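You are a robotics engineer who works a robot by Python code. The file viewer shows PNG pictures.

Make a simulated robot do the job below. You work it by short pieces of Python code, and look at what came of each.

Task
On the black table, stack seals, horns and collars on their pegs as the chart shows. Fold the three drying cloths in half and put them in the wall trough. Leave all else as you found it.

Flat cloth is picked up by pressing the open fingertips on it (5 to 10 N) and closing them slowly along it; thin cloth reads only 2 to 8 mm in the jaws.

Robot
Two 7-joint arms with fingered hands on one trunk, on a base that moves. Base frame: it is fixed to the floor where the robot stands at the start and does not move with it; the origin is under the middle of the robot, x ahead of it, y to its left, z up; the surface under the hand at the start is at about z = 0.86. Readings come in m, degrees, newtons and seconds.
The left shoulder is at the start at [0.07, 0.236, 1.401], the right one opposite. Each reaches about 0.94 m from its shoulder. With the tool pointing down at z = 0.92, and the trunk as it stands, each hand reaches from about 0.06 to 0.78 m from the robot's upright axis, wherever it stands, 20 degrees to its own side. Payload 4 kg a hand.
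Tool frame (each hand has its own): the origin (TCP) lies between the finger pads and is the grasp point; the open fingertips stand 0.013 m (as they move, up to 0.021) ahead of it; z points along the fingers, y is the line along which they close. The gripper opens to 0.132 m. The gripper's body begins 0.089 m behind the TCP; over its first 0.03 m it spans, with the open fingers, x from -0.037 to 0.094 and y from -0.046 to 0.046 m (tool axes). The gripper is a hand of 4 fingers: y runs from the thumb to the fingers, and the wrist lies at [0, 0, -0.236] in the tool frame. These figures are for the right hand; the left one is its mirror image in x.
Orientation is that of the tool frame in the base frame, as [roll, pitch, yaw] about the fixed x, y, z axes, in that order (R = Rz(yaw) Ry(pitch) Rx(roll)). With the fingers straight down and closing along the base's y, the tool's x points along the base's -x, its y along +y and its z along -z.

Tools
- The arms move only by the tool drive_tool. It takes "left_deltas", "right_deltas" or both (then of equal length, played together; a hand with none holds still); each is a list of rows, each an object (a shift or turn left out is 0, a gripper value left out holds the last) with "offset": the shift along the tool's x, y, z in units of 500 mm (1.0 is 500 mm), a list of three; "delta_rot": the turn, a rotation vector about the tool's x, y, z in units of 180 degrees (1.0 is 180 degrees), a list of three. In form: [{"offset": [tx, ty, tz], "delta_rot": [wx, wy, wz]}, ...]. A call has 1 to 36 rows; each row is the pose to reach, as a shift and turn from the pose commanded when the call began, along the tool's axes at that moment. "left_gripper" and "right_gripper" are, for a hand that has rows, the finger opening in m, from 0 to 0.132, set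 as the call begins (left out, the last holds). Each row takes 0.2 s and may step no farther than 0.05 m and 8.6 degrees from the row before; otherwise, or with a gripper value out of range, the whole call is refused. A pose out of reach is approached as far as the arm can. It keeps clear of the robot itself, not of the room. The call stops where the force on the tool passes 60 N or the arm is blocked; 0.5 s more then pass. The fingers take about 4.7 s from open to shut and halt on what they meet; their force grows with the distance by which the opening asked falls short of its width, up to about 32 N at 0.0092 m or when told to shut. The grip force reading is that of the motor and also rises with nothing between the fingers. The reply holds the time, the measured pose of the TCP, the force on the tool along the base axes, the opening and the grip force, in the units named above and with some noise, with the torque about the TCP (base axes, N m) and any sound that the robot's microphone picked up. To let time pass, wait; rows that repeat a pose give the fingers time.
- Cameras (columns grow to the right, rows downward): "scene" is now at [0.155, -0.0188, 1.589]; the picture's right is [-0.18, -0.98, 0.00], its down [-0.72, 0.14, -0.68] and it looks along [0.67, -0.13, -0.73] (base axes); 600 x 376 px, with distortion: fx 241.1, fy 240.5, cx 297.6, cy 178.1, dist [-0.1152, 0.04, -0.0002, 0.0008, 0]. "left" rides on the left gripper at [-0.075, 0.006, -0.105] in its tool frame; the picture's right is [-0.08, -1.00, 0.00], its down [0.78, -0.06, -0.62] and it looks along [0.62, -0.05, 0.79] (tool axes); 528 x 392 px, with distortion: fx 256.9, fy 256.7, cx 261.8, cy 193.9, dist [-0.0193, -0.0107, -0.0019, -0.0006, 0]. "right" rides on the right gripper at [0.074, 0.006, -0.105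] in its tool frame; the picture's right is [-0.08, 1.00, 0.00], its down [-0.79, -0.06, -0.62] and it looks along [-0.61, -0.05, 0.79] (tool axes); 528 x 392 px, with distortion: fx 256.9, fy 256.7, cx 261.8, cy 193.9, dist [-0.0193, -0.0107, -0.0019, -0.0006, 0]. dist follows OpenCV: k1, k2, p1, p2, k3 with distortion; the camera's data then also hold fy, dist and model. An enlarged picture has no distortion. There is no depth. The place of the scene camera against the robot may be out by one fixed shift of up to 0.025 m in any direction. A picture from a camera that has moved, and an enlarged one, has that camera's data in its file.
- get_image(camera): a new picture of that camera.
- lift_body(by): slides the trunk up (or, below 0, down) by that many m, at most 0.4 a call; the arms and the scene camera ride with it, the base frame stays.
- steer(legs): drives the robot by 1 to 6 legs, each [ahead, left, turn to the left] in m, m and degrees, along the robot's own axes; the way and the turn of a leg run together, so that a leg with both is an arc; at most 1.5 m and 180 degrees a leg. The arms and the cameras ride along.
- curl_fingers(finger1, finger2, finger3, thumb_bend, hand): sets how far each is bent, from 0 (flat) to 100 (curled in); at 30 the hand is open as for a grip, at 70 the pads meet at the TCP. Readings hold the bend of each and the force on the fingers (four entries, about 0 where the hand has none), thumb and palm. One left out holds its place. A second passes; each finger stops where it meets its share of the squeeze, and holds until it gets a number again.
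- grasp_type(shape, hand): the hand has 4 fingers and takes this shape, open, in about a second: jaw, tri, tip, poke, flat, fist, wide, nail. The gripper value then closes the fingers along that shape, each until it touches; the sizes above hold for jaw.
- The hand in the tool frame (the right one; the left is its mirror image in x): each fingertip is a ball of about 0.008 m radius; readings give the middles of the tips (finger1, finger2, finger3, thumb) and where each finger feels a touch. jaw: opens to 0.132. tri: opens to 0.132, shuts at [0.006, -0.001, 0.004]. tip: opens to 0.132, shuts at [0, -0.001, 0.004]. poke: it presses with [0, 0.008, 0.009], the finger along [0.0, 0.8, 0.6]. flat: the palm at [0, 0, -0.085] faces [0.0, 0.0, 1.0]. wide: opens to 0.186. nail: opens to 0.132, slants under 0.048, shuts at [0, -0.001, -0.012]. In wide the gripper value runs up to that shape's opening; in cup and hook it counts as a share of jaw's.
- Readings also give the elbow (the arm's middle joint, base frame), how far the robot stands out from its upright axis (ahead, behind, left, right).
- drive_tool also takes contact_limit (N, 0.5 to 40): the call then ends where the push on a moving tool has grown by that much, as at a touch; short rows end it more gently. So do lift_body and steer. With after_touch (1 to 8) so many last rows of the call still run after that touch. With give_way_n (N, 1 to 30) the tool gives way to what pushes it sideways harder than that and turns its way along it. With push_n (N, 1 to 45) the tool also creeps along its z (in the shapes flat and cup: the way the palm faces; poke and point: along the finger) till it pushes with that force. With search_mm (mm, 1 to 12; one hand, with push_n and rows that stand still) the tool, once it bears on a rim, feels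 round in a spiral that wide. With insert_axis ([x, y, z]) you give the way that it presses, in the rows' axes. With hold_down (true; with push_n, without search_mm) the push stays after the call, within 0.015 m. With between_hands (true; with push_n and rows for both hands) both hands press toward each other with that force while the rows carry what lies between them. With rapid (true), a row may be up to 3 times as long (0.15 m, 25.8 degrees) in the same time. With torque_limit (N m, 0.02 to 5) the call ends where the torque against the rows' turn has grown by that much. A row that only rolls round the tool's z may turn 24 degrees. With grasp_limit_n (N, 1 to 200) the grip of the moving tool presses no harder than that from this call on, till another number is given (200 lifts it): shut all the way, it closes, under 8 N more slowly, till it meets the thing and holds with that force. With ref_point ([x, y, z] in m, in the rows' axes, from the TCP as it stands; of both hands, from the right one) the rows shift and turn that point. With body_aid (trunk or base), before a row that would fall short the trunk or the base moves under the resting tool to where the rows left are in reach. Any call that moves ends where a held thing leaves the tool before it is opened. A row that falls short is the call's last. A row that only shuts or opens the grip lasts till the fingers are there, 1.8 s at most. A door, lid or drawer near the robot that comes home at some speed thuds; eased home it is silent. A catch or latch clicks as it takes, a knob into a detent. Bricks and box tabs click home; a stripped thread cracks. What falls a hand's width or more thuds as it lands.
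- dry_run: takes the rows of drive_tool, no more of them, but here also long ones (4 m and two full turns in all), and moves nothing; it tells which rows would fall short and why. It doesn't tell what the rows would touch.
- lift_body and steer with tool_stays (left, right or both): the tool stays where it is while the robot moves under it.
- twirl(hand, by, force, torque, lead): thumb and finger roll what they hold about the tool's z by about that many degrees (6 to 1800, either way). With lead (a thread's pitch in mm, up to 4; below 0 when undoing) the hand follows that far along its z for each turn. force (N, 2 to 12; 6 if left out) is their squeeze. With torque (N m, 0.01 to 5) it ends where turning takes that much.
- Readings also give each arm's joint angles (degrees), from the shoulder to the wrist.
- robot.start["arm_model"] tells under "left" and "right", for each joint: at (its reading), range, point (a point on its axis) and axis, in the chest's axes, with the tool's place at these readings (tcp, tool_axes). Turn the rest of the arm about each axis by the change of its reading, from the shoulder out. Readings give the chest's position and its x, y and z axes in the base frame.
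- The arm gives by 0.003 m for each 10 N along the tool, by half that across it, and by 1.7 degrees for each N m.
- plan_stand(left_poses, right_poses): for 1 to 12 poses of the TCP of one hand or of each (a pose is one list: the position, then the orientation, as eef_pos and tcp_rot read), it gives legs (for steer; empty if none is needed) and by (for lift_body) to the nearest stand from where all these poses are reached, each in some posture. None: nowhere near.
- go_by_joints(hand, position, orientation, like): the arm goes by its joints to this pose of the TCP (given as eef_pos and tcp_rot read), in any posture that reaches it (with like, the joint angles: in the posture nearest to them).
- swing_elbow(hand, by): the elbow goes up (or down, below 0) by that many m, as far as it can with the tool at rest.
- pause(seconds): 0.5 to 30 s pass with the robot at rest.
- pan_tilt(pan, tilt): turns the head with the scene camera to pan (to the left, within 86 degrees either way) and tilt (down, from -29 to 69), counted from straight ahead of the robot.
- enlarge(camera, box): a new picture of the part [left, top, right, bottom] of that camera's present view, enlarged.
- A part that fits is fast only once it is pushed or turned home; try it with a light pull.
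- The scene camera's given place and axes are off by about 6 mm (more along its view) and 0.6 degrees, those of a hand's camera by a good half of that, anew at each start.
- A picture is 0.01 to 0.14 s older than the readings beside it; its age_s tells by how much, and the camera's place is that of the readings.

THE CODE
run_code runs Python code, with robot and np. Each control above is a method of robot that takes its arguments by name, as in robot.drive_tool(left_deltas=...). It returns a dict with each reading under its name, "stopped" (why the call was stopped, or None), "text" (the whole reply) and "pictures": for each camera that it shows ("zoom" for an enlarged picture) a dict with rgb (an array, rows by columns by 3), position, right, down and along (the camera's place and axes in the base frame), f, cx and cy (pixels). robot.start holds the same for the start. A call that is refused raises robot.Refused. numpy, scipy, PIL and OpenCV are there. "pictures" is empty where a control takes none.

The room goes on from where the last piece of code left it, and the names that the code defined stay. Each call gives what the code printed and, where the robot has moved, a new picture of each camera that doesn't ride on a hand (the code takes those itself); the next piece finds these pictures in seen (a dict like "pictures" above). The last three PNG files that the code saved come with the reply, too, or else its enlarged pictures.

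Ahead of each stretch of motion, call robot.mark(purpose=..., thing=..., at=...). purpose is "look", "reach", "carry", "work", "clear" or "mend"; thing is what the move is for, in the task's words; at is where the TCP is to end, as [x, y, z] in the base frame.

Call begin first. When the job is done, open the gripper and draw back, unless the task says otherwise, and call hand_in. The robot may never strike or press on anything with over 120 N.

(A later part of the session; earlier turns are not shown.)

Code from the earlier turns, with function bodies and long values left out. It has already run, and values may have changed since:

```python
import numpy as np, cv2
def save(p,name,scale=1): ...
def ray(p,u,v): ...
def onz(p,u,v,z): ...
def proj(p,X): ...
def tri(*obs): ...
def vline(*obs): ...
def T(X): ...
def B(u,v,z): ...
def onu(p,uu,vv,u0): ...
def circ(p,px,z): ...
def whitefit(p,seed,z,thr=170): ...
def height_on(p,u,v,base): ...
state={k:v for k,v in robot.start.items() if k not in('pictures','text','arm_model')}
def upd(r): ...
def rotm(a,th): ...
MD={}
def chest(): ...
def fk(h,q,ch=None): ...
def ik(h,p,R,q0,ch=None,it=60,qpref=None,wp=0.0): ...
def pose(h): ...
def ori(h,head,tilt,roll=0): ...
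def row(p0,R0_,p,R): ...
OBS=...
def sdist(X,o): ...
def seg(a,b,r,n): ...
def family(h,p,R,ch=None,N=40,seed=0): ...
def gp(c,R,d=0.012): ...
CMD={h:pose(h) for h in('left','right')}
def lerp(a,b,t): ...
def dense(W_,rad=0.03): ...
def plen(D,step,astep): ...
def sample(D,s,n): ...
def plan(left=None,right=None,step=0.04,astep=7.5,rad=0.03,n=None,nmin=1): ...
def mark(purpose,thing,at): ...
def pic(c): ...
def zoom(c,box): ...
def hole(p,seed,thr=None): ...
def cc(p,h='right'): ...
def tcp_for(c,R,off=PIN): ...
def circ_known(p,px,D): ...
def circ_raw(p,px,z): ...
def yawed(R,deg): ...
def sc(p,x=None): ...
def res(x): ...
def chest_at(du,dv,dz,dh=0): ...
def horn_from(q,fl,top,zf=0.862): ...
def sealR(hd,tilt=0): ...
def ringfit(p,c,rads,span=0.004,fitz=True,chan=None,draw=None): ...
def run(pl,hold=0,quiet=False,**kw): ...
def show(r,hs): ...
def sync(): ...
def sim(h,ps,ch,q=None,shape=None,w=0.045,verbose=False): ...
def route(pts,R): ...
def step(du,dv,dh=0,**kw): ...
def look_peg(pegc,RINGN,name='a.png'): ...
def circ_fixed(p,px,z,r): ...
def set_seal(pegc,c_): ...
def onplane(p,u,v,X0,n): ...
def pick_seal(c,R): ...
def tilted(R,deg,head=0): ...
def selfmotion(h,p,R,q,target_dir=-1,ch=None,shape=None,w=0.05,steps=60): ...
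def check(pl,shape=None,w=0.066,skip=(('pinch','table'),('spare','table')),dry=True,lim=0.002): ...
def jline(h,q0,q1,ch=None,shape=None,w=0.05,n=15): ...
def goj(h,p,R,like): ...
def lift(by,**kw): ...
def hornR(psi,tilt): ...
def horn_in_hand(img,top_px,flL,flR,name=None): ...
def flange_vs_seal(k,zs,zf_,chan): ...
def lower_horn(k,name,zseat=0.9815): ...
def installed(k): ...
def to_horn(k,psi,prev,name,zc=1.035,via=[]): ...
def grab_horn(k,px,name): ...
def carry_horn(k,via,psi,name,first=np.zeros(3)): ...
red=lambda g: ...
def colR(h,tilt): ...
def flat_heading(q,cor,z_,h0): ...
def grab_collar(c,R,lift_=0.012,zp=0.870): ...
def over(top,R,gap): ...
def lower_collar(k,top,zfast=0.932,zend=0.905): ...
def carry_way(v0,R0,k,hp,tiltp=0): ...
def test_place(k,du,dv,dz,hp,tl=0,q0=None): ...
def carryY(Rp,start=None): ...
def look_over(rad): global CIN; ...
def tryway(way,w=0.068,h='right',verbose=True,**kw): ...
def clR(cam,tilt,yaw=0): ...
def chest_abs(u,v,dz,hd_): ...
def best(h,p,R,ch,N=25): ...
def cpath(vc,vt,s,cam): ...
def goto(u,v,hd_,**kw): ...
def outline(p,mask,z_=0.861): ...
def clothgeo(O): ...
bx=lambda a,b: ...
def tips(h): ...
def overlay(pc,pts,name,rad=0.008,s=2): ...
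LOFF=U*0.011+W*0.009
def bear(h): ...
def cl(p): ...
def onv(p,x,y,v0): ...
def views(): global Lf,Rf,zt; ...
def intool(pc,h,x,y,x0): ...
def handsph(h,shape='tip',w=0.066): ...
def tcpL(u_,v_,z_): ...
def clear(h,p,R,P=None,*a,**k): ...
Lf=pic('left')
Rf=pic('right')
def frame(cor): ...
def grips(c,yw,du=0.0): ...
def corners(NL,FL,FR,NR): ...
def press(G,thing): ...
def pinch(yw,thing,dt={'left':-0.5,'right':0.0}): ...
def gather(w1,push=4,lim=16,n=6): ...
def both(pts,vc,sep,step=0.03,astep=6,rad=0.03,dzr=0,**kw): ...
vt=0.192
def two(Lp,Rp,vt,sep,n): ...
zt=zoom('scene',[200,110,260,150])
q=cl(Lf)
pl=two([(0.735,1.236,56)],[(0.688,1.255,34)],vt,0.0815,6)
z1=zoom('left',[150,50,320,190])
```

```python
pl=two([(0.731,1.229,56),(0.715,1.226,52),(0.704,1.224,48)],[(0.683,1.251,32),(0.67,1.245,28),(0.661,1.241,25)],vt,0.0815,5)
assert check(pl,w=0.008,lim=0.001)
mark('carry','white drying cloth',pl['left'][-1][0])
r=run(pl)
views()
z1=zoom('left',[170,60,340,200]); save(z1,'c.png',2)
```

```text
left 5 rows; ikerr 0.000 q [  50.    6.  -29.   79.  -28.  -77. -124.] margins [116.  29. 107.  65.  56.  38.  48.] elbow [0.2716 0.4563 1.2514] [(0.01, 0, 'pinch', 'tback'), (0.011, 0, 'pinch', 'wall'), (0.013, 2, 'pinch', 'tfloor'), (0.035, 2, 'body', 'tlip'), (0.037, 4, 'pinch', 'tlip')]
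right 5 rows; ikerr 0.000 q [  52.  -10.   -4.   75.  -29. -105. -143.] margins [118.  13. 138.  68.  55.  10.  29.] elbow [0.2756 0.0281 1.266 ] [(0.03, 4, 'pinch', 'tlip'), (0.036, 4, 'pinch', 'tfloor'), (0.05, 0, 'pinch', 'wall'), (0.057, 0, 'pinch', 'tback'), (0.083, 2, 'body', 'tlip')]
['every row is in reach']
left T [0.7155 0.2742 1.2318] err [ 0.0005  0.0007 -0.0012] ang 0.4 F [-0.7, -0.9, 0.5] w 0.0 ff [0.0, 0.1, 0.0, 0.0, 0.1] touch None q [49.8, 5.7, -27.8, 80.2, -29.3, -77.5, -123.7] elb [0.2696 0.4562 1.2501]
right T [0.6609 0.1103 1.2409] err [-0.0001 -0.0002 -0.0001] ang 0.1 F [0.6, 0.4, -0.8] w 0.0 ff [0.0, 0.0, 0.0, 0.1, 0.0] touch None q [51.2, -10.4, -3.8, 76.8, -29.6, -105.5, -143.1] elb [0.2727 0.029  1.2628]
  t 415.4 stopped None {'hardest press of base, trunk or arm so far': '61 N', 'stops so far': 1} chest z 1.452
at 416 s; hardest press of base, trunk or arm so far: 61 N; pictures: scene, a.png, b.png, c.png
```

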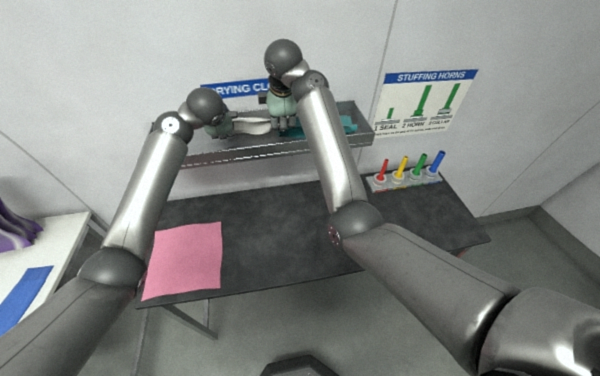

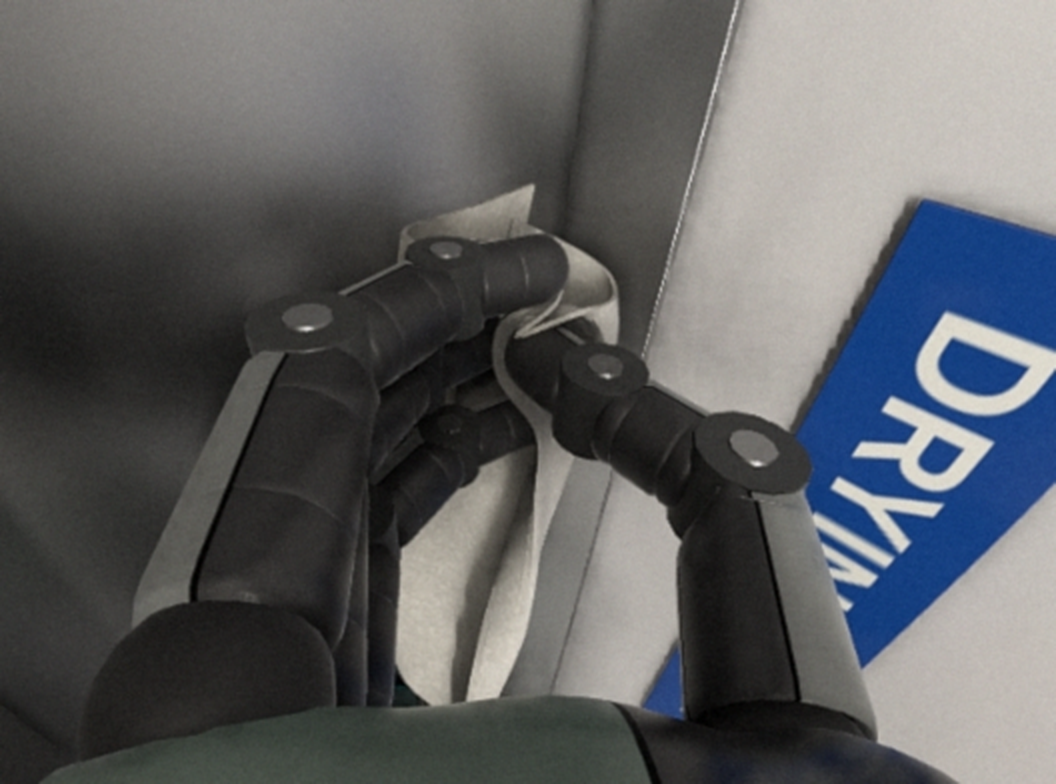

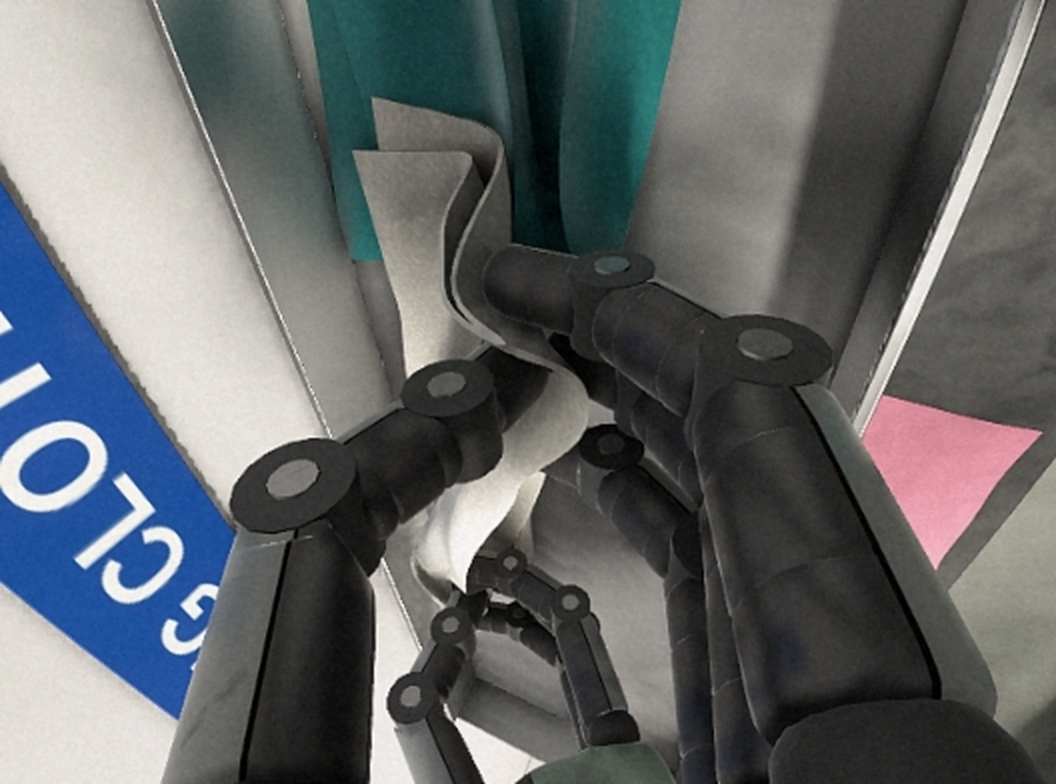

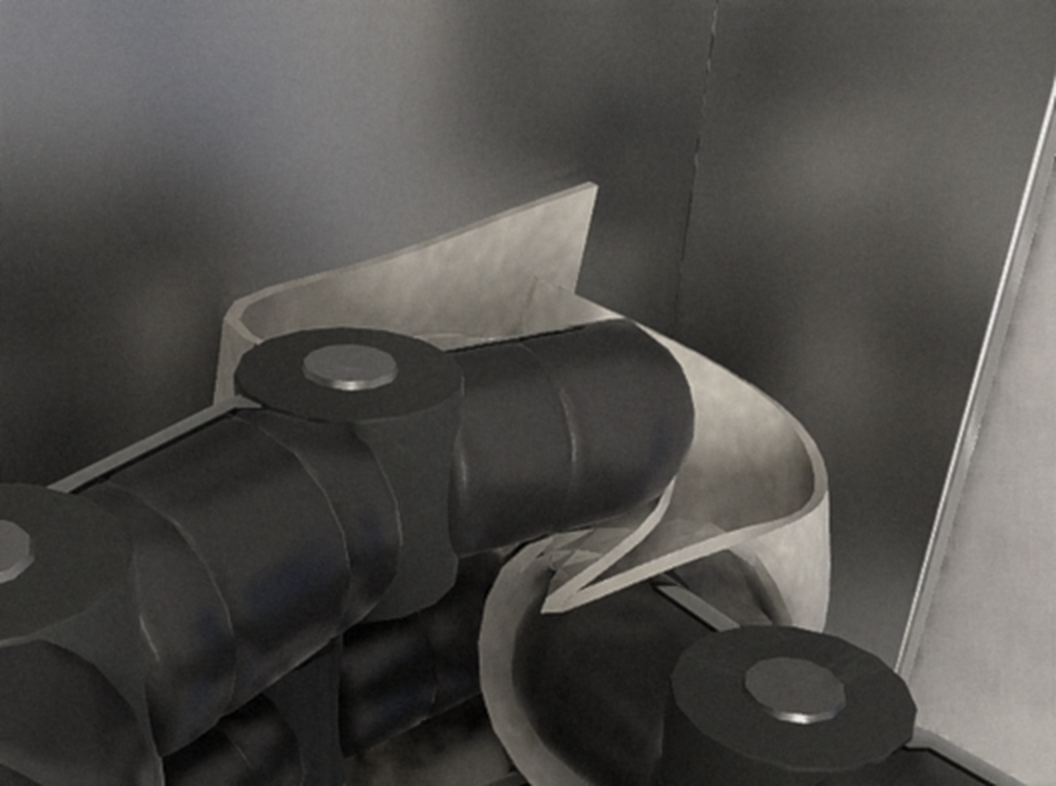

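```python
q=cl(z1)
print('bottom',T(onz(q,595/2,185/2,1.189)),'top',T(onz(q,535/2,278/2,1.193)),'loop',T(onz(q,228/2,315/2,1.196)))
pl=two([(0.692,1.233,47),(0.672,1.238,42)],[(0.654,1.239,22),(0.646,1.237,20)],vt,0.0825,5)
assert check(pl,w=0.008,lim=0.001)
mark('carry','white drying cloth',pl['left'][-1][0])
r=run(pl)
views()
z1=zoom('left',[190,60,360,200]); save(z1,'c.png',2)
```

```text
bottom [0.7438 0.3026 1.189 ] top [0.7308 0.2967 1.193 ] loop [0.6909 0.3033 1.196 ]
left 5 rows; ikerr 0.000 q [  48.   -1.  -18.   83.  -36.  -89. -127.] margins [114.  22. 120.  61.  48.  26.  45.] elbow [0.2653 0.4207 1.2416] [(0.016, 0, 'pinch', 'tfloor'), (0.019, 4, 'pinch', 'tlip'), (0.036, 0, 'pinch', 'tback'), (0.038, 0, 'body', 'tlip'), (0.042, 0, 'pinch', 'wall')]
right 5 rows; ikerr 0.000 q [  52.  -12.   -1.   74.  -29. -110. -145.] margins [117.  11. 143.  69.  55.   5.  27.] elbow [0.2764 0.0381 1.2702] [(0.02, 4, 'pinch', 'tlip'), (0.033, 3, 'pinch', 'tfloor'), (0.072, 0, 'pinch', 'wall'), (0.074, 0, 'pinch', 'tback'), (0.083, 0, 'body', 'tlip')]
['every row is in reach']
left T [0.6831 0.275  1.2461] err [ 0.0001  0.0005 -0.0009] ang 0.2 F [-0.2, 0.1, 0.0] w 0.0 ff [0.1, 0.0, 0.0, 0.0, 0.1] touch None q [47.4, -1.3, -16.9, 84.1, -36.4, -89.3, -126.6] elb [0.2624 0.4193 1.24  ]
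right T [0.646  0.109  1.2374] err [-0.     -0.0005  0.0004] ang 0.0 F [-0.1, -0.4, -0.9] w 0.0 ff [0.0, 0.1, 0.0, 0.0, 0.1] touch None q [51.9, -12.3, -1.1, 75.6, -29.3, -110.5, -144.7] elb [0.2732 0.0395 1.268 ]
  t 417.1 stopped None {'hardest press of base, trunk or arm so far': '61 N', 'stops so far': 1} chest z 1.452
at 417 s; hardest press of base, trunk or arm so far: 61 N; pictures: scene, a.png, b.png, c.png
```

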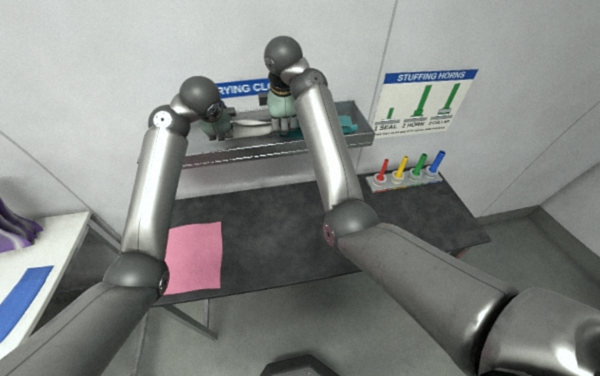

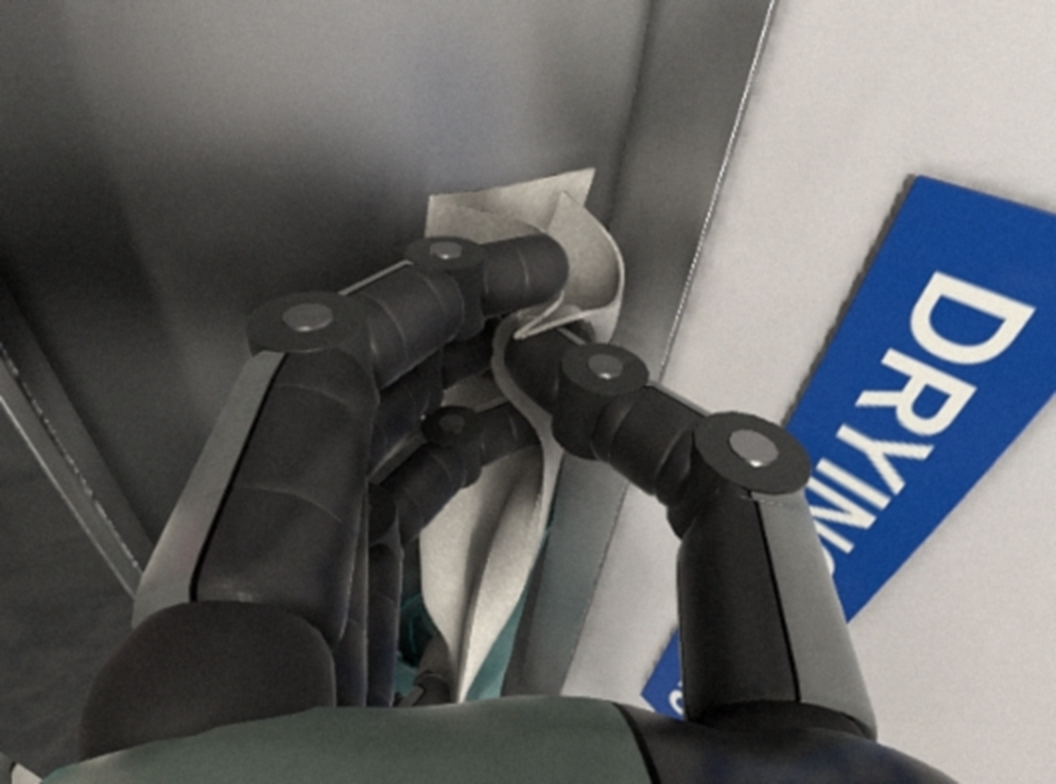

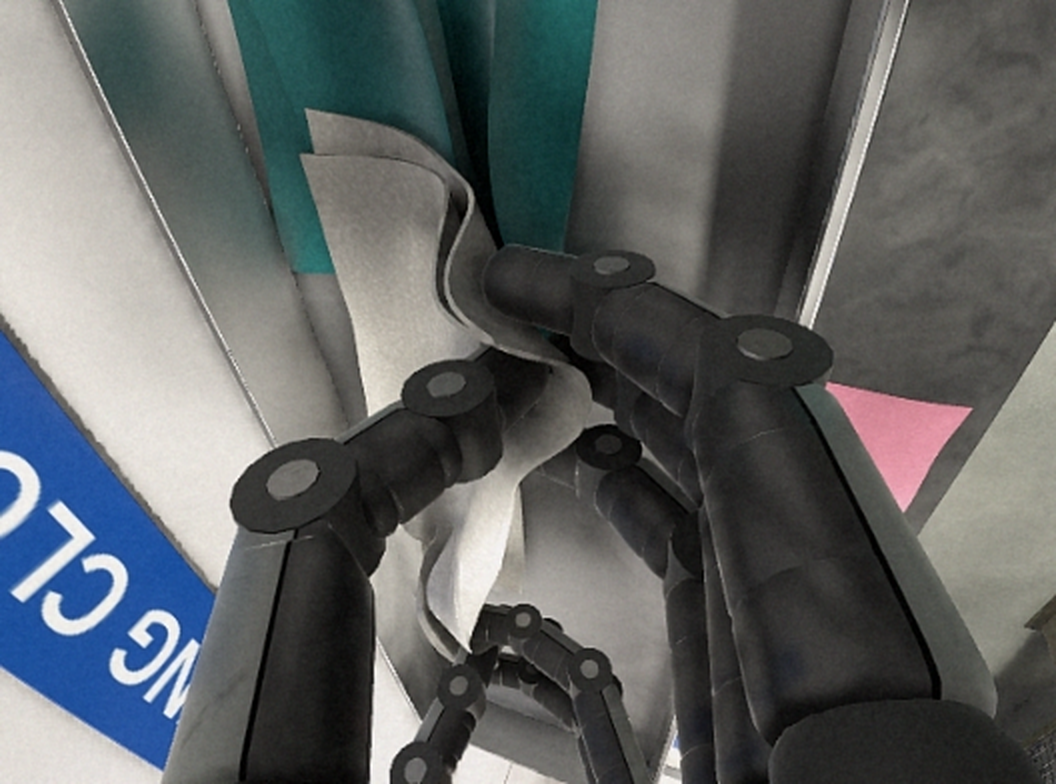

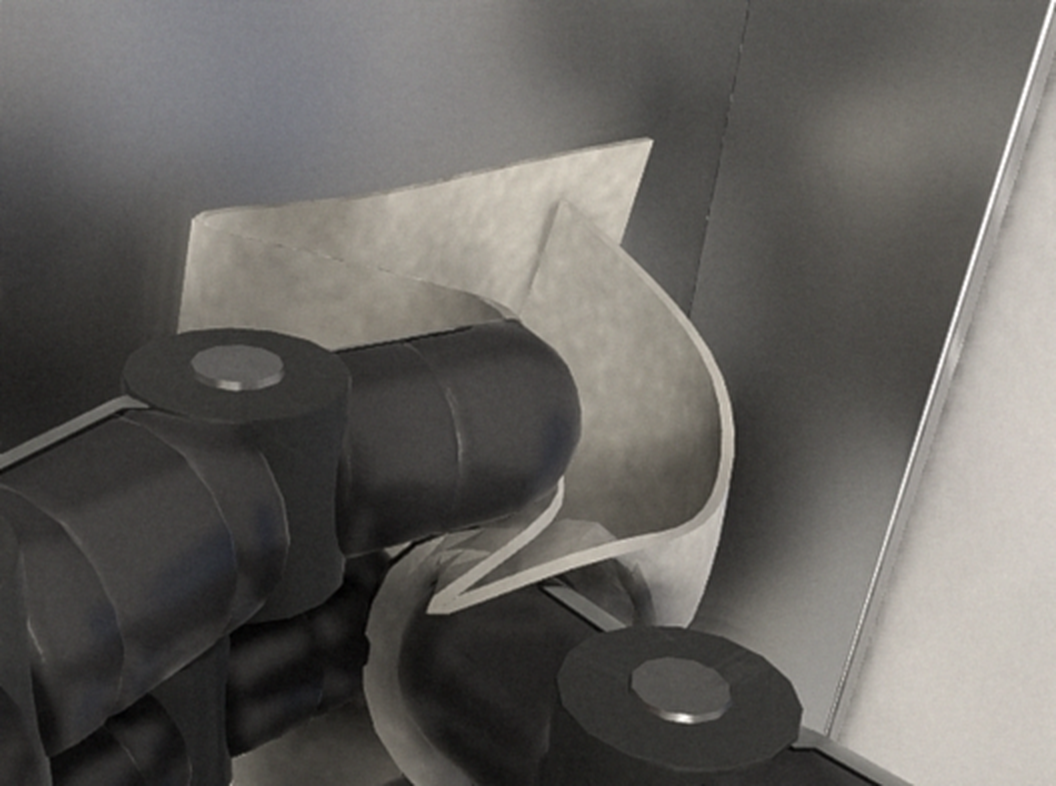

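```python
q=cl(z1)
print('bottom',T(onz(q,650/2,140/2,1.189)),'top',T(onz(q,562/2,200/2,1.193)),'loop',T(onz(q,195/2,215/2,1.192)))
pl=two([(0.658,1.235,35),(0.649,1.224,26)],[(0.644,1.236,19.5),(0.643,1.234,19)],vt,0.084,5)
assert check(pl,w=0.008,lim=0.001)
mark('carry','white drying cloth',pl['left'][-1][0])
r=run(pl)
views()
z1=zoom('left',[230,70,400,210]); save(z1,'c.png',2)
```

```text
bottom [0.7474 0.3009 1.189 ] top [0.728  0.2974 1.193 ] loop [0.6769 0.3032 1.192 ]
left 5 rows; ikerr 0.000 q [  52.  -11.   -4.   74.  -38. -103. -135.] margins [114.  12. 132.  62.  46.  12.  37.] elbow [0.2744 0.3682 1.2655] [(0.009, 4, 'pinch', 'tlip'), (0.019, 4, 'pinch', 'tfloor'), (0.058, 0, 'body', 'tlip'), (0.069, 0, 'pinch', 'tback'), (0.071, 0, 'pinch', 'wall')]
right 5 rows; ikerr 0.000 q [  52.  -12.   -1.   74.  -29. -110. -145.] margins [118.  11. 146.  70.  55.   5.  27.] elbow [0.276  0.0391 1.2698] [(0.017, 3, 'pinch', 'tlip'), (0.03, 3, 'pinch', 'tfloor'), (0.081, 0, 'pinch', 'wall'), (0.083, 0, 'pinch', 'tback'), (0.083, 3, 'body', 'tlip')]
['every row is in reach']
left T [0.6603 0.2747 1.2333] err [ 0.0003 -0.0013  0.0003] ang 0.1 F [-0.1, 0.3, 0.0] w 0.0 ff [0.0, 0.0, 0.0, 0.0, 0.0] touch None q [51.2, -11.4, -3.7, 75.3, -38.4, -104.1, -134.4] elb [0.2709 0.3652 1.2637]
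right T [0.6429 0.1079 1.2338] err [-0.0001 -0.0001 -0.0002] ang 0.1 F [0.0, -0.6, -0.5] w 0.0 ff [0.0, 0.1, 0.0, 0.0, 0.1] touch None q [51.9, -12.6, -0.5, 75.3, -29.3, -111.3, -144.9] elb [0.2729 0.0415 1.2681]
  t 418.6 stopped None {'hardest press of base, trunk or arm so far': '61 N', 'stops so far': 1} chest z 1.452
at 419 s; hardest press of base, trunk or arm so far: 61 N; pictures: scene, a.png, b.png, c.png
```

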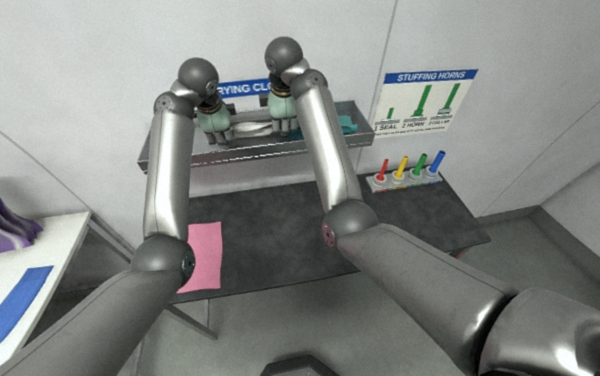

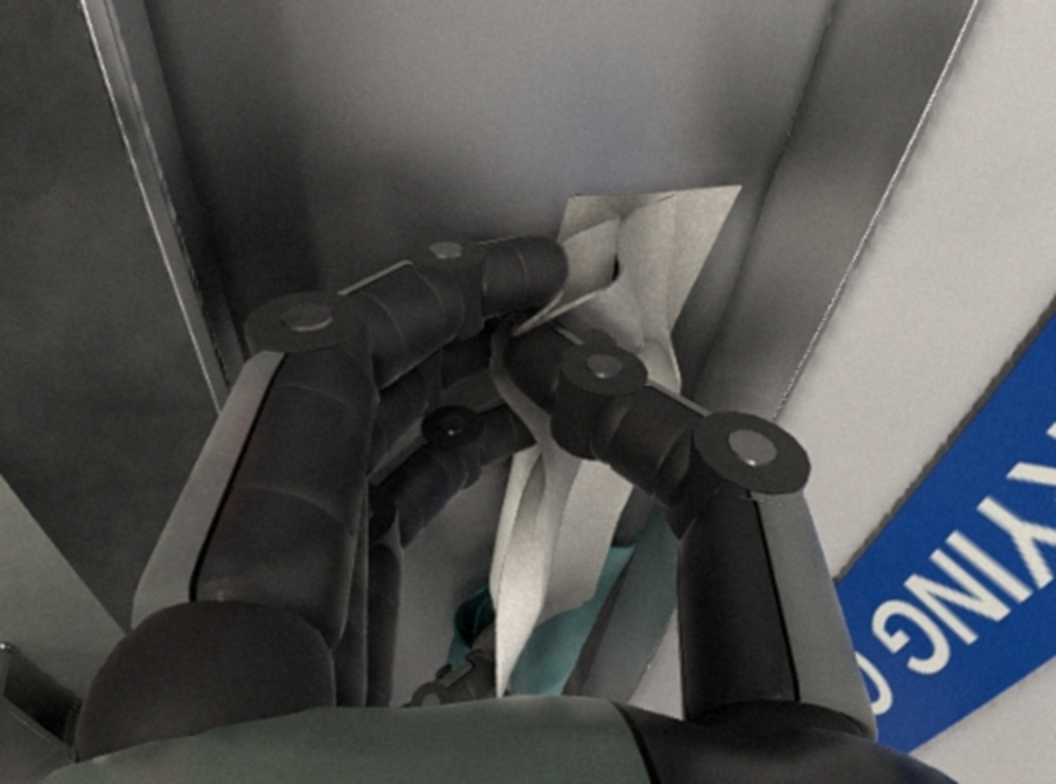

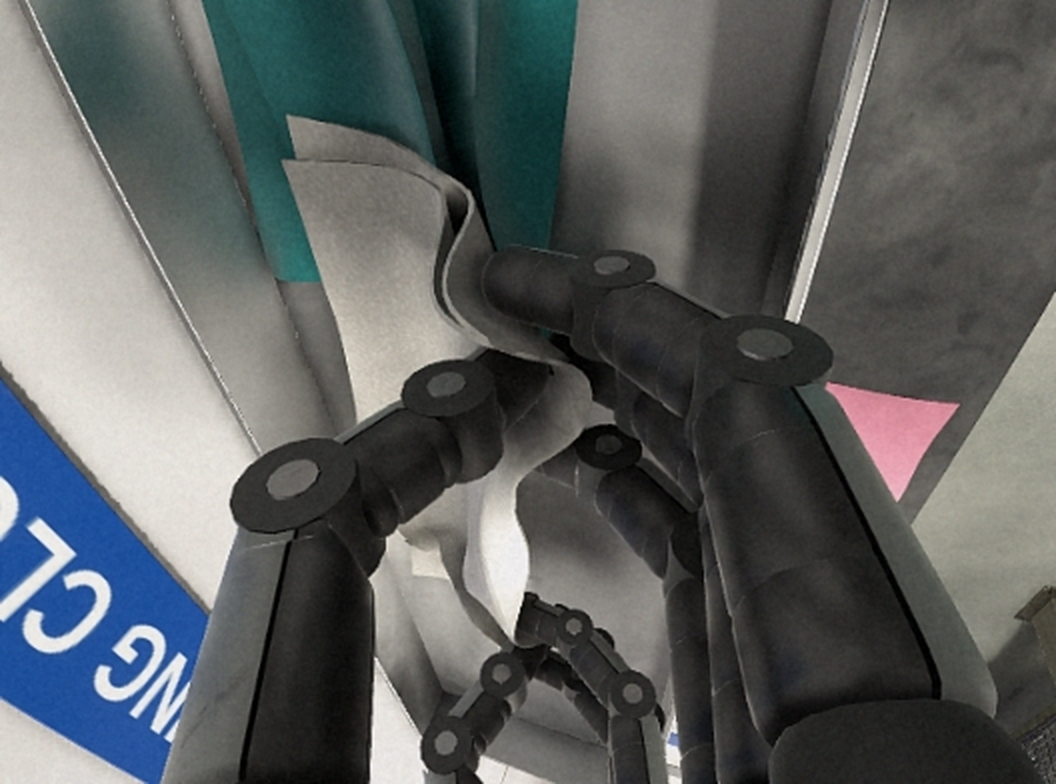

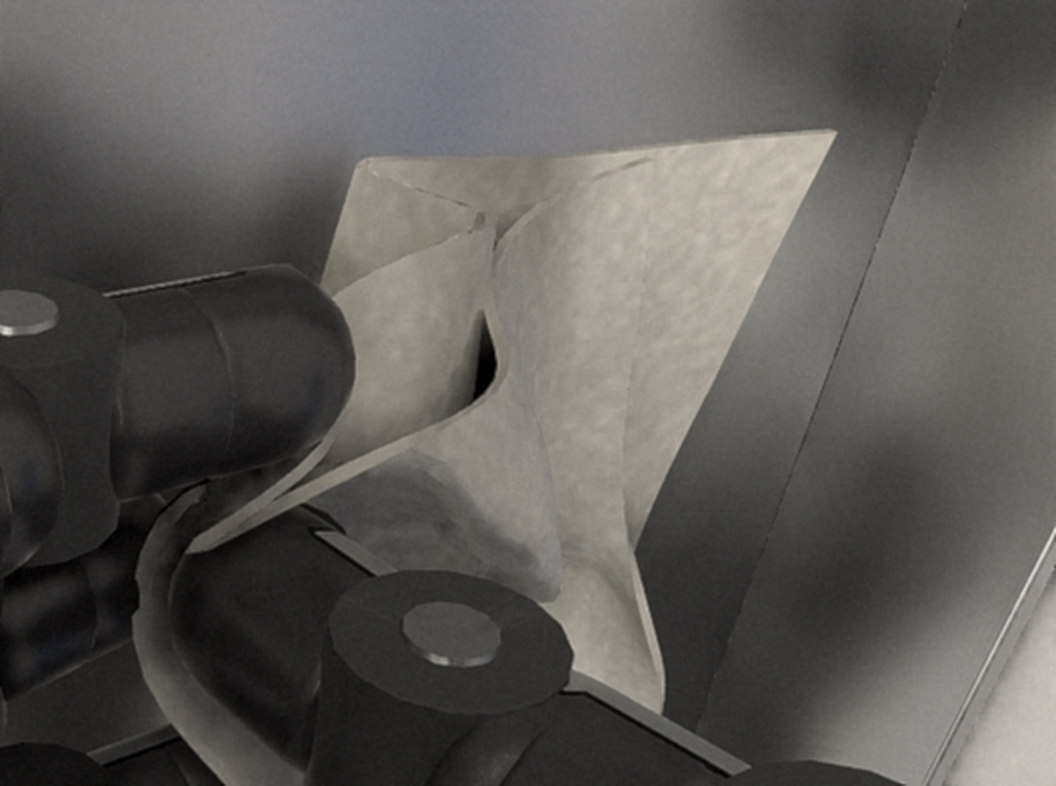

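```python
q=cl(z1)
print('bottom',T(onz(q,835/2,132/2,1.189)),'top',T(onz(q,652/2,160/2,1.193)))
pl=two([(0.646,1.226,19)],[(0.638,1.234,16.5)],vt,0.084,4)
assert check(pl,w=0.016,lim=0.001)
mark('clear','white drying cloth',B(0.645,vt-0.084,1.285))
r=run(pl,hold=1,left_gripper=0.024,right_gripper=0.024)
pl=two([(0.642,1.25,21),(0.645,1.285,30)],[(0.636,1.256,21),(0.645,1.285,30)],vt,0.084,5)
assert check(pl,w=0.016,lim=0.001)
r=run(pl)
views()
zt=zoom('scene',[190,90,370,170]); save(zt,'c.png',2)
```

```text
bottom [0.7485 0.3021 1.189 ] top [0.7163 0.3022 1.193 ]
left 4 rows; ikerr 0.000 q [  56.  -13.    0.   67.  -36. -108. -137.] margins [114.  10. 144.  65.  46.   7.  35.] elbow [0.2865 0.3573 1.2902] [(0.008, 0, 'pinch', 'tlip'), (0.018, 0, 'pinch', 'tfloor'), (0.067, 0, 'body', 'tlip'), (0.077, 0, 'pinch', 'tback'), (0.078, 0, 'cam', 'tlip')]
right 4 rows; ikerr 0.000 q [  53.  -13.    0.   72.  -29. -112. -146.] margins [117.  10. 147.  70.  55.   3.  26.] elbow [0.2784 0.0427 1.2751] [(0.011, 2, 'pinch', 'tlip'), (0.029, 0, 'pinch', 'tfloor'), (0.081, 0, 'pinch', 'wall'), (0.082, 0, 'pinch', 'tback'), (0.083, 0, 'body', 'tlip')]
['every row is in reach']
left T [0.6568 0.2765 1.2354] err [-0.0002  0.0005  0.0004] ang 0.2 F [-0.2, 0.1, 0.1] w 0.0235 ff [0.0, 0.0, 0.0, 0.0, 0.0] touch None q [55.4, -13.5, 0.5, 68.7, -37.0, -108.9, -137.0] elb [0.2828 0.355  1.287 ]
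right T [0.6383 0.1083 1.2338] err [ 0.0003  0.0003 -0.0002] ang 0.4 F [0.1, -0.4, -0.5] w 0.0245 ff [0.0, 0.1, 0.1, 0.0, 0.1] touch None q [52.6, -13.4, 0.7, 74.2, -29.0, -113.2, -145.8] elb [0.2744 0.0446 1.272 ]
  t 420.2 stopped None {'hardest press of base, trunk or arm so far': '61 N', 'stops so far': 1} chest z 1.452
left 5 rows; ikerr 0.000 q [  54.  -13.   -2.   79.  -39. -108. -135.] margins [114.   9. 145.  65.  45.   5.  35.] elbow [0.281  0.3565 1.2807] [(0.015, 0, 'pinch', 'tlip'), (0.029, 0, 'pinch', 'tfloor'), (0.08, 0, 'pinch', 'wall'), (0.081, 0, 'pinch', 'tback'), (0.083, 0, 'body', 'tlip')]
right 5 rows; ikerr 0.000 q [  51.  -11.   -3.   84.  -31. -108. -143.] margins [117.  10. 144.  60.  53.   3.  27.] elbow [0.2709 0.0351 1.2604] [(0.016, 0, 'pinch', 'tlip'), (0.037, 0, 'pinch', 'tfloor'), (0.086, 0, 'pinch', 'wall'), (0.089, 0, 'pinch', 'tback'), (0.092, 0, 'body', 'tlip')]
['every row is in reach']
left T [0.6559 0.276  1.2941] err [-0.0001 -0.      0.0001] ang 0.2 F [-0.4, 0.3, -0.2] w 0.0235 ff [0.0, 0.0, 0.0, 0.0, 0.1] touch None q [53.9, -13.6, -1.4, 80.2, -39.5, -108.6, -135.2] elb [0.2779 0.353  1.279 ]
right T [0.6444 0.1084 1.2854] err [-0.0006  0.0004  0.0004] ang 0.2 F [-0.2, -0.2, -1.0] w 0.0245 ff [0.0, 0.1, 0.1, 0.0, 0.1] touch None q [50.3, -11.9, -3.0, 85.5, -31.6, -109.4, -142.8] elb [0.2684 0.0377 1.2599]
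  t 421.8 stopped None {'hardest press of base, trunk or arm so far': '61 N', 'stops so far': 1} chest z 1.452
at 422 s; hardest press of base, trunk or arm so far: 61 N; pictures: scene, a.png, b.png, c.png
```

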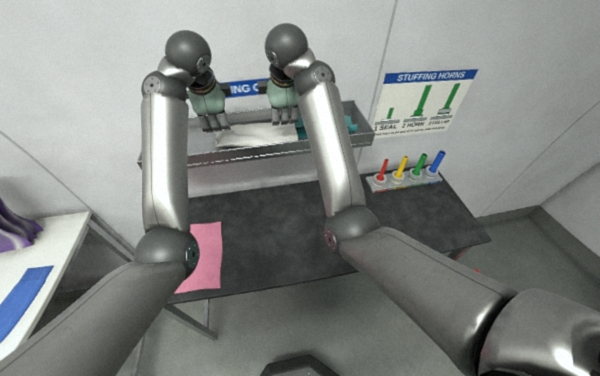

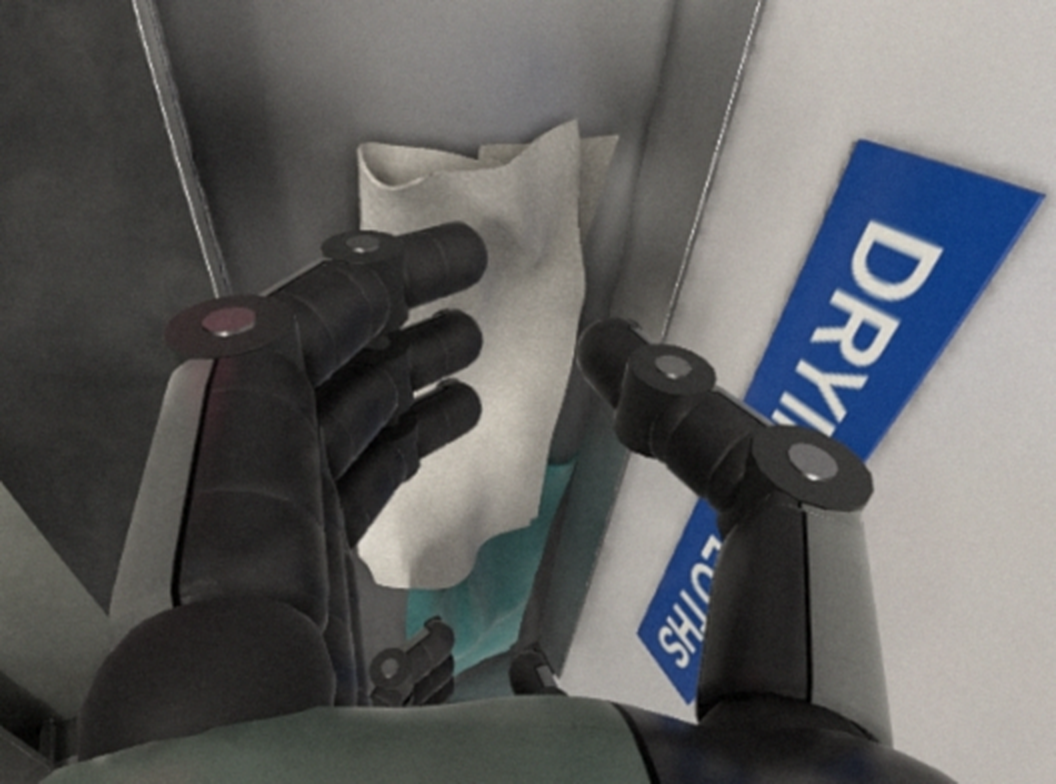

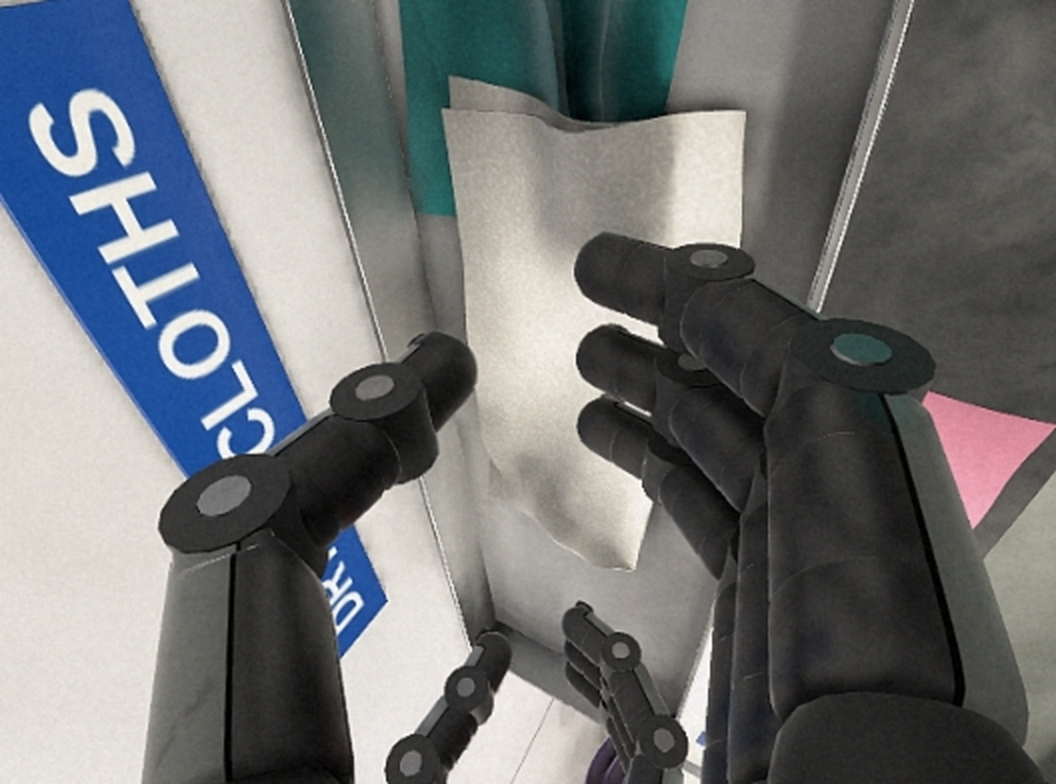

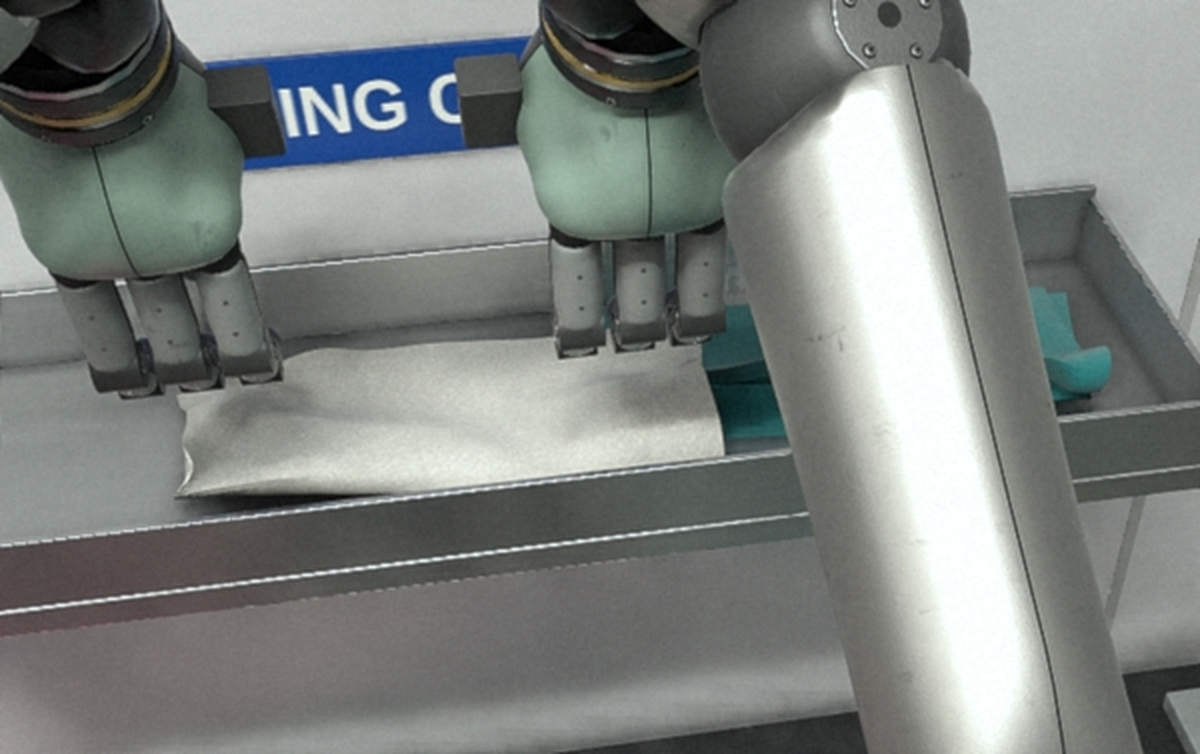

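```python
q=cl(Lf)
print('white left: bottom',T(onz(q,619/2,136/2,1.189)),'top',T(onz(q,576/2,120/2,1.20)),'crease',T(onz(q,360/2,146/2,1.195)))
q=cc(Rf)
print('white right: bottom',T(onz(q,449/2,75/2,1.195)),'top',T(onz(q,443/2,109/2,1.20)),'crease',T(onz(q,745/2,111/2,1.195)))
for k,v in (OBS.items() if isinstance(OBS,dict) else enumerate(OBS)): print(k,v)
print({k:v for k,v in state.items() if 'stand' in k or 'out' in k})
b=state['robot x, y, heading']; vb=T([b[0],b[1],0])[1]
for vs in (0.38,0.40,0.42,0.44):
    out=[]
    for h,sg in (('left',1),('right',-1)):
        q=np.array(state[h+'_joint angles']); mm=[];er=0
        for (u_,vc_,z_,t_) in [(0.57,0.40,1.285,42),(0.505,0.45,1.21,45),(0.485,0.49,1.08,28),(0.475,0.495,0.95,8),(0.475,0.495,0.873,0),(0.43,0.495,0.873,0),(0.455,0.495,0.96,5),(0.485,0.47,1.14,32),(0.53,0.40,1.355,60),(0.69,0.36,1.37,50),(0.735,0.36,1.34,56),(0.735,0.36,1.24,56),(0.672,0.36,1.238,40),(0.643,0.36,1.228,18)]:
            q,e,a,P=ik(h,B(u_,vc_+sg*0.085-(vs-vb),z_)+(LOFF if sg>0 else 0),clR('out',t_),q); er=max(er,e+np.radians(a)*.3)
            mm.append(np.minimum(q-MD[h]['rng'][:,0],MD[h]['rng'][:,1]-q).min())
        out.append((h,round(er,4),np.round(mm).astype(int).tolist()))
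    print(vs,out)
```

```text
white left: bottom [0.7462 0.3036 1.189 ] top [0.7145 0.3129 1.2   ] crease [0.6342 0.3065 1.195 ]
white right: bottom [0.7253 0.0586 1.195 ] top [0.7264 0.0689 1.2   ] crease [0.6209 0.0681 1.195 ]
wall ('box', array([ 0.763, -2.   ,  0.   ]), array([1.2, 2. , 3. ]))
table ('box', array([ 0.325, -0.63 ,  0.83 ]), array([0.75 , 0.64 , 0.858]))
brkR0 ('box', array([ 0.735, -0.148,  1.098]), array([ 0.77 , -0.124,  1.175]))
brkR1 ('box', array([ 0.71 , -0.148,  1.115]), array([ 0.77 , -0.124,  1.175]))
brkR2 ('box', array([ 0.685, -0.148,  1.13 ]), array([ 0.77 , -0.124,  1.175]))
brkR3 ('box', array([ 0.66 , -0.148,  1.145]), array([ 0.77 , -0.124,  1.175]))
brkR4 ('box', array([ 0.63 , -0.148,  1.158]), array([ 0.77 , -0.124,  1.175]))
brkL0 ('box', array([0.735, 0.473, 1.098]), array([0.77 , 0.497, 1.175]))
brkL1 ('box', array([0.71 , 0.473, 1.115]), array([0.77 , 0.497, 1.175]))
brkL2 ('box', array([0.685, 0.473, 1.13 ]), array([0.77 , 0.497, 1.175]))
brkL3 ('box', array([0.66 , 0.473, 1.145]), array([0.77 , 0.497, 1.175]))
brkL4 ('box', array([0.63 , 0.473, 1.158]), array([0.77 , 0.497, 1.175]))
iB ('cyl', np.float64(0.6729999999999999), np.float64(-0.5503), 0.87, 1.003, 0.015)
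iG ('cyl', np.float64(0.6736999999999999), np.float64(-0.4657), 0.87, 1.003, 0.013000000000000001)
iY ('cyl', np.float64(0.6741999999999999), np.float64(-0.3812999999999999), 0.87, 1.003, 0.011)
iR ('cyl', np.float64(0.6754999999999999), np.float64(-0.29649999999999993), 0.87, 1.003, 0.009000000000000001)
hubR ('cyl', np.float64(0.6754999999999999), np.float64(-0.29649999999999993), 0.87, 0.912, 0.018)
colR ('cyl', np.float64(0.6754999999999999), np.float64(-0.29649999999999993), 0.87, 0.9, 0.028)
hubY ('cyl', np.float64(0.6741999999999999), np.float64(-0.3812999999999999), 0.87, 0.912, 0.018)
colY ('cyl', np.float64(0.6741999999999999), np.float64(-0.3812999999999999), 0.87, 0.9, 0.028)
hubG ('cyl', np.float64(0.6736999999999999), np.float64(-0.4657), 0.87, 0.912, 0.018)
colG ('cyl', np.float64(0.6736999999999999), np.float64(-0.4657), 0.87, 0.9, 0.028)
hubB ('cyl', np.float64(0.6729999999999999), np.float64(-0.5503), 0.87, 0.912, 0.018)
colB ('cyl', np.float64(0.6729999999999999), np.float64(-0.5503), 0.87, 0.9, 0.028)
tfloor ('box', array([ 0.578, -0.155,  1.168]), array([0.82 , 0.508, 1.187]))
tlip ('box', array([ 0.58 , -0.155,  1.168]), array([0.589, 0.508, 1.222]))
tback ('box', array([ 0.757, -0.155,  1.168]), array([0.82 , 0.508, 1.228]))
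tR ('box', array([ 0.578, -0.155,  1.168]), array([ 0.82 , -0.147,  1.222]))
tL ('box', array([0.578, 0.499, 1.168]), array([0.82 , 0.508, 1.222]))
{'stands out': [0.78, 0.29, 0.3, 0.3], "left joints allow a turn about the tool's z of": [60.0, -360.0], "right joints allow a turn about the tool's z of": [360.0, -50.0], 'right hand out of reach, approached as far as the arm can': 'row 1'}
0.38 [('left', np.float64(0.0002), [6, 13, 12, 15, 23, 19, 9, 6, 10, 19, 30, 37, 21, 3]), ('right', np.float64(0.0002), [7, 12, 15, 13, 12, 13, 10, 9, 9, 20, 31, 38, 21, 2])]
0.4 [('left', np.float64(0.0002), [6, 14, 13, 15, 22, 19, 9, 7, 9, 18, 29, 35, 20, 5]), ('right', np.float64(0.0003), [7, 12, 15, 14, 13, 14, 11, 9, 10, 20, 31, 39, 21, 1])]
0.42 [('left', np.float64(0.0002), [6, 13, 15, 16, 21, 19, 9, 8, 8, 18, 28, 33, 19, 6]), ('right', np.float64(0.0002), [7, 13, 15, 15, 15, 15, 12, 9, 11, 20, 32, 40, 21, 1])]
0.44 [('left', np.float64(0.0002), [6, 13, 15, 16, 21, 19, 9, 8, 8, 17, 26, 31, 19, 6]), ('right', np.float64(0.0002), [7, 13, 15, 15, 16, 16, 12, 9, 12, 20, 32, 40, 22, 0])]
at 422 s; hardest press of base, trunk or arm so far: 61 N; pictures: none, as the robot has not moved
```

```python
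mark('reach','pink drying cloth',B(0.645,0.31,1.285))
r=goto(-0.085,0.40,-9.06)
sync()
b=state['robot x, y, heading']; print(T([b[0],b[1],0]),b[2],r['stopped']); print(T(CMD['left'][0]-LOFF),T(CMD['right'][0]))
p=pic('scene'); xy=proj(sc(p),np.array([B(0.48,0.5,0.86)])); print(xy)
x,y=np.ravel(xy)[:2]
zt=zoom('scene',[x-88,y-55,x+88,y+55]); save(zt,'c.png',2)
views()
```

```text
left T [0.6531 0.4774 1.2941] err [-0.0028  0.2015  0.    ] ang 0.4 F [-0.4, 0.2, 0.0] w 0.0235 ff [0.0, 0.1, 0.1, 0.0, 0.1] touch None q [54.0, -13.5, -1.4, 79.9, -39.5, -108.6, -135.2] elb [0.2748 0.5512 1.28  ]
right T [0.6421 0.3087 1.2853] err [-0.0023  0.2003 -0.0001] ang 0.4 F [0.3, -0.4, -0.4] w 0.0245 ff [0.0, 0.0, 0.0, 0.0, 0.0] touch None q [50.3, -11.9, -3.0, 85.5, -31.6, -109.5, -142.9] elb [0.2663 0.2348 1.2601]
  t 423.9 stopped None {'hardest press of base, trunk or arm so far': '61 N', 'stops so far': 1} chest z 1.4522
base [-0.0837  0.3957  0.    ] -8.8
[-0.0837  0.3957  0.    ] -8.8 None
[0.6421 0.4774 1.2851] [0.6421 0.3087 1.2853]
[[238.9143 247.9662]]
at 424 s; hardest press of base, trunk or arm so far: 61 N; pictures: scene, c.png, a.png, b.png
```

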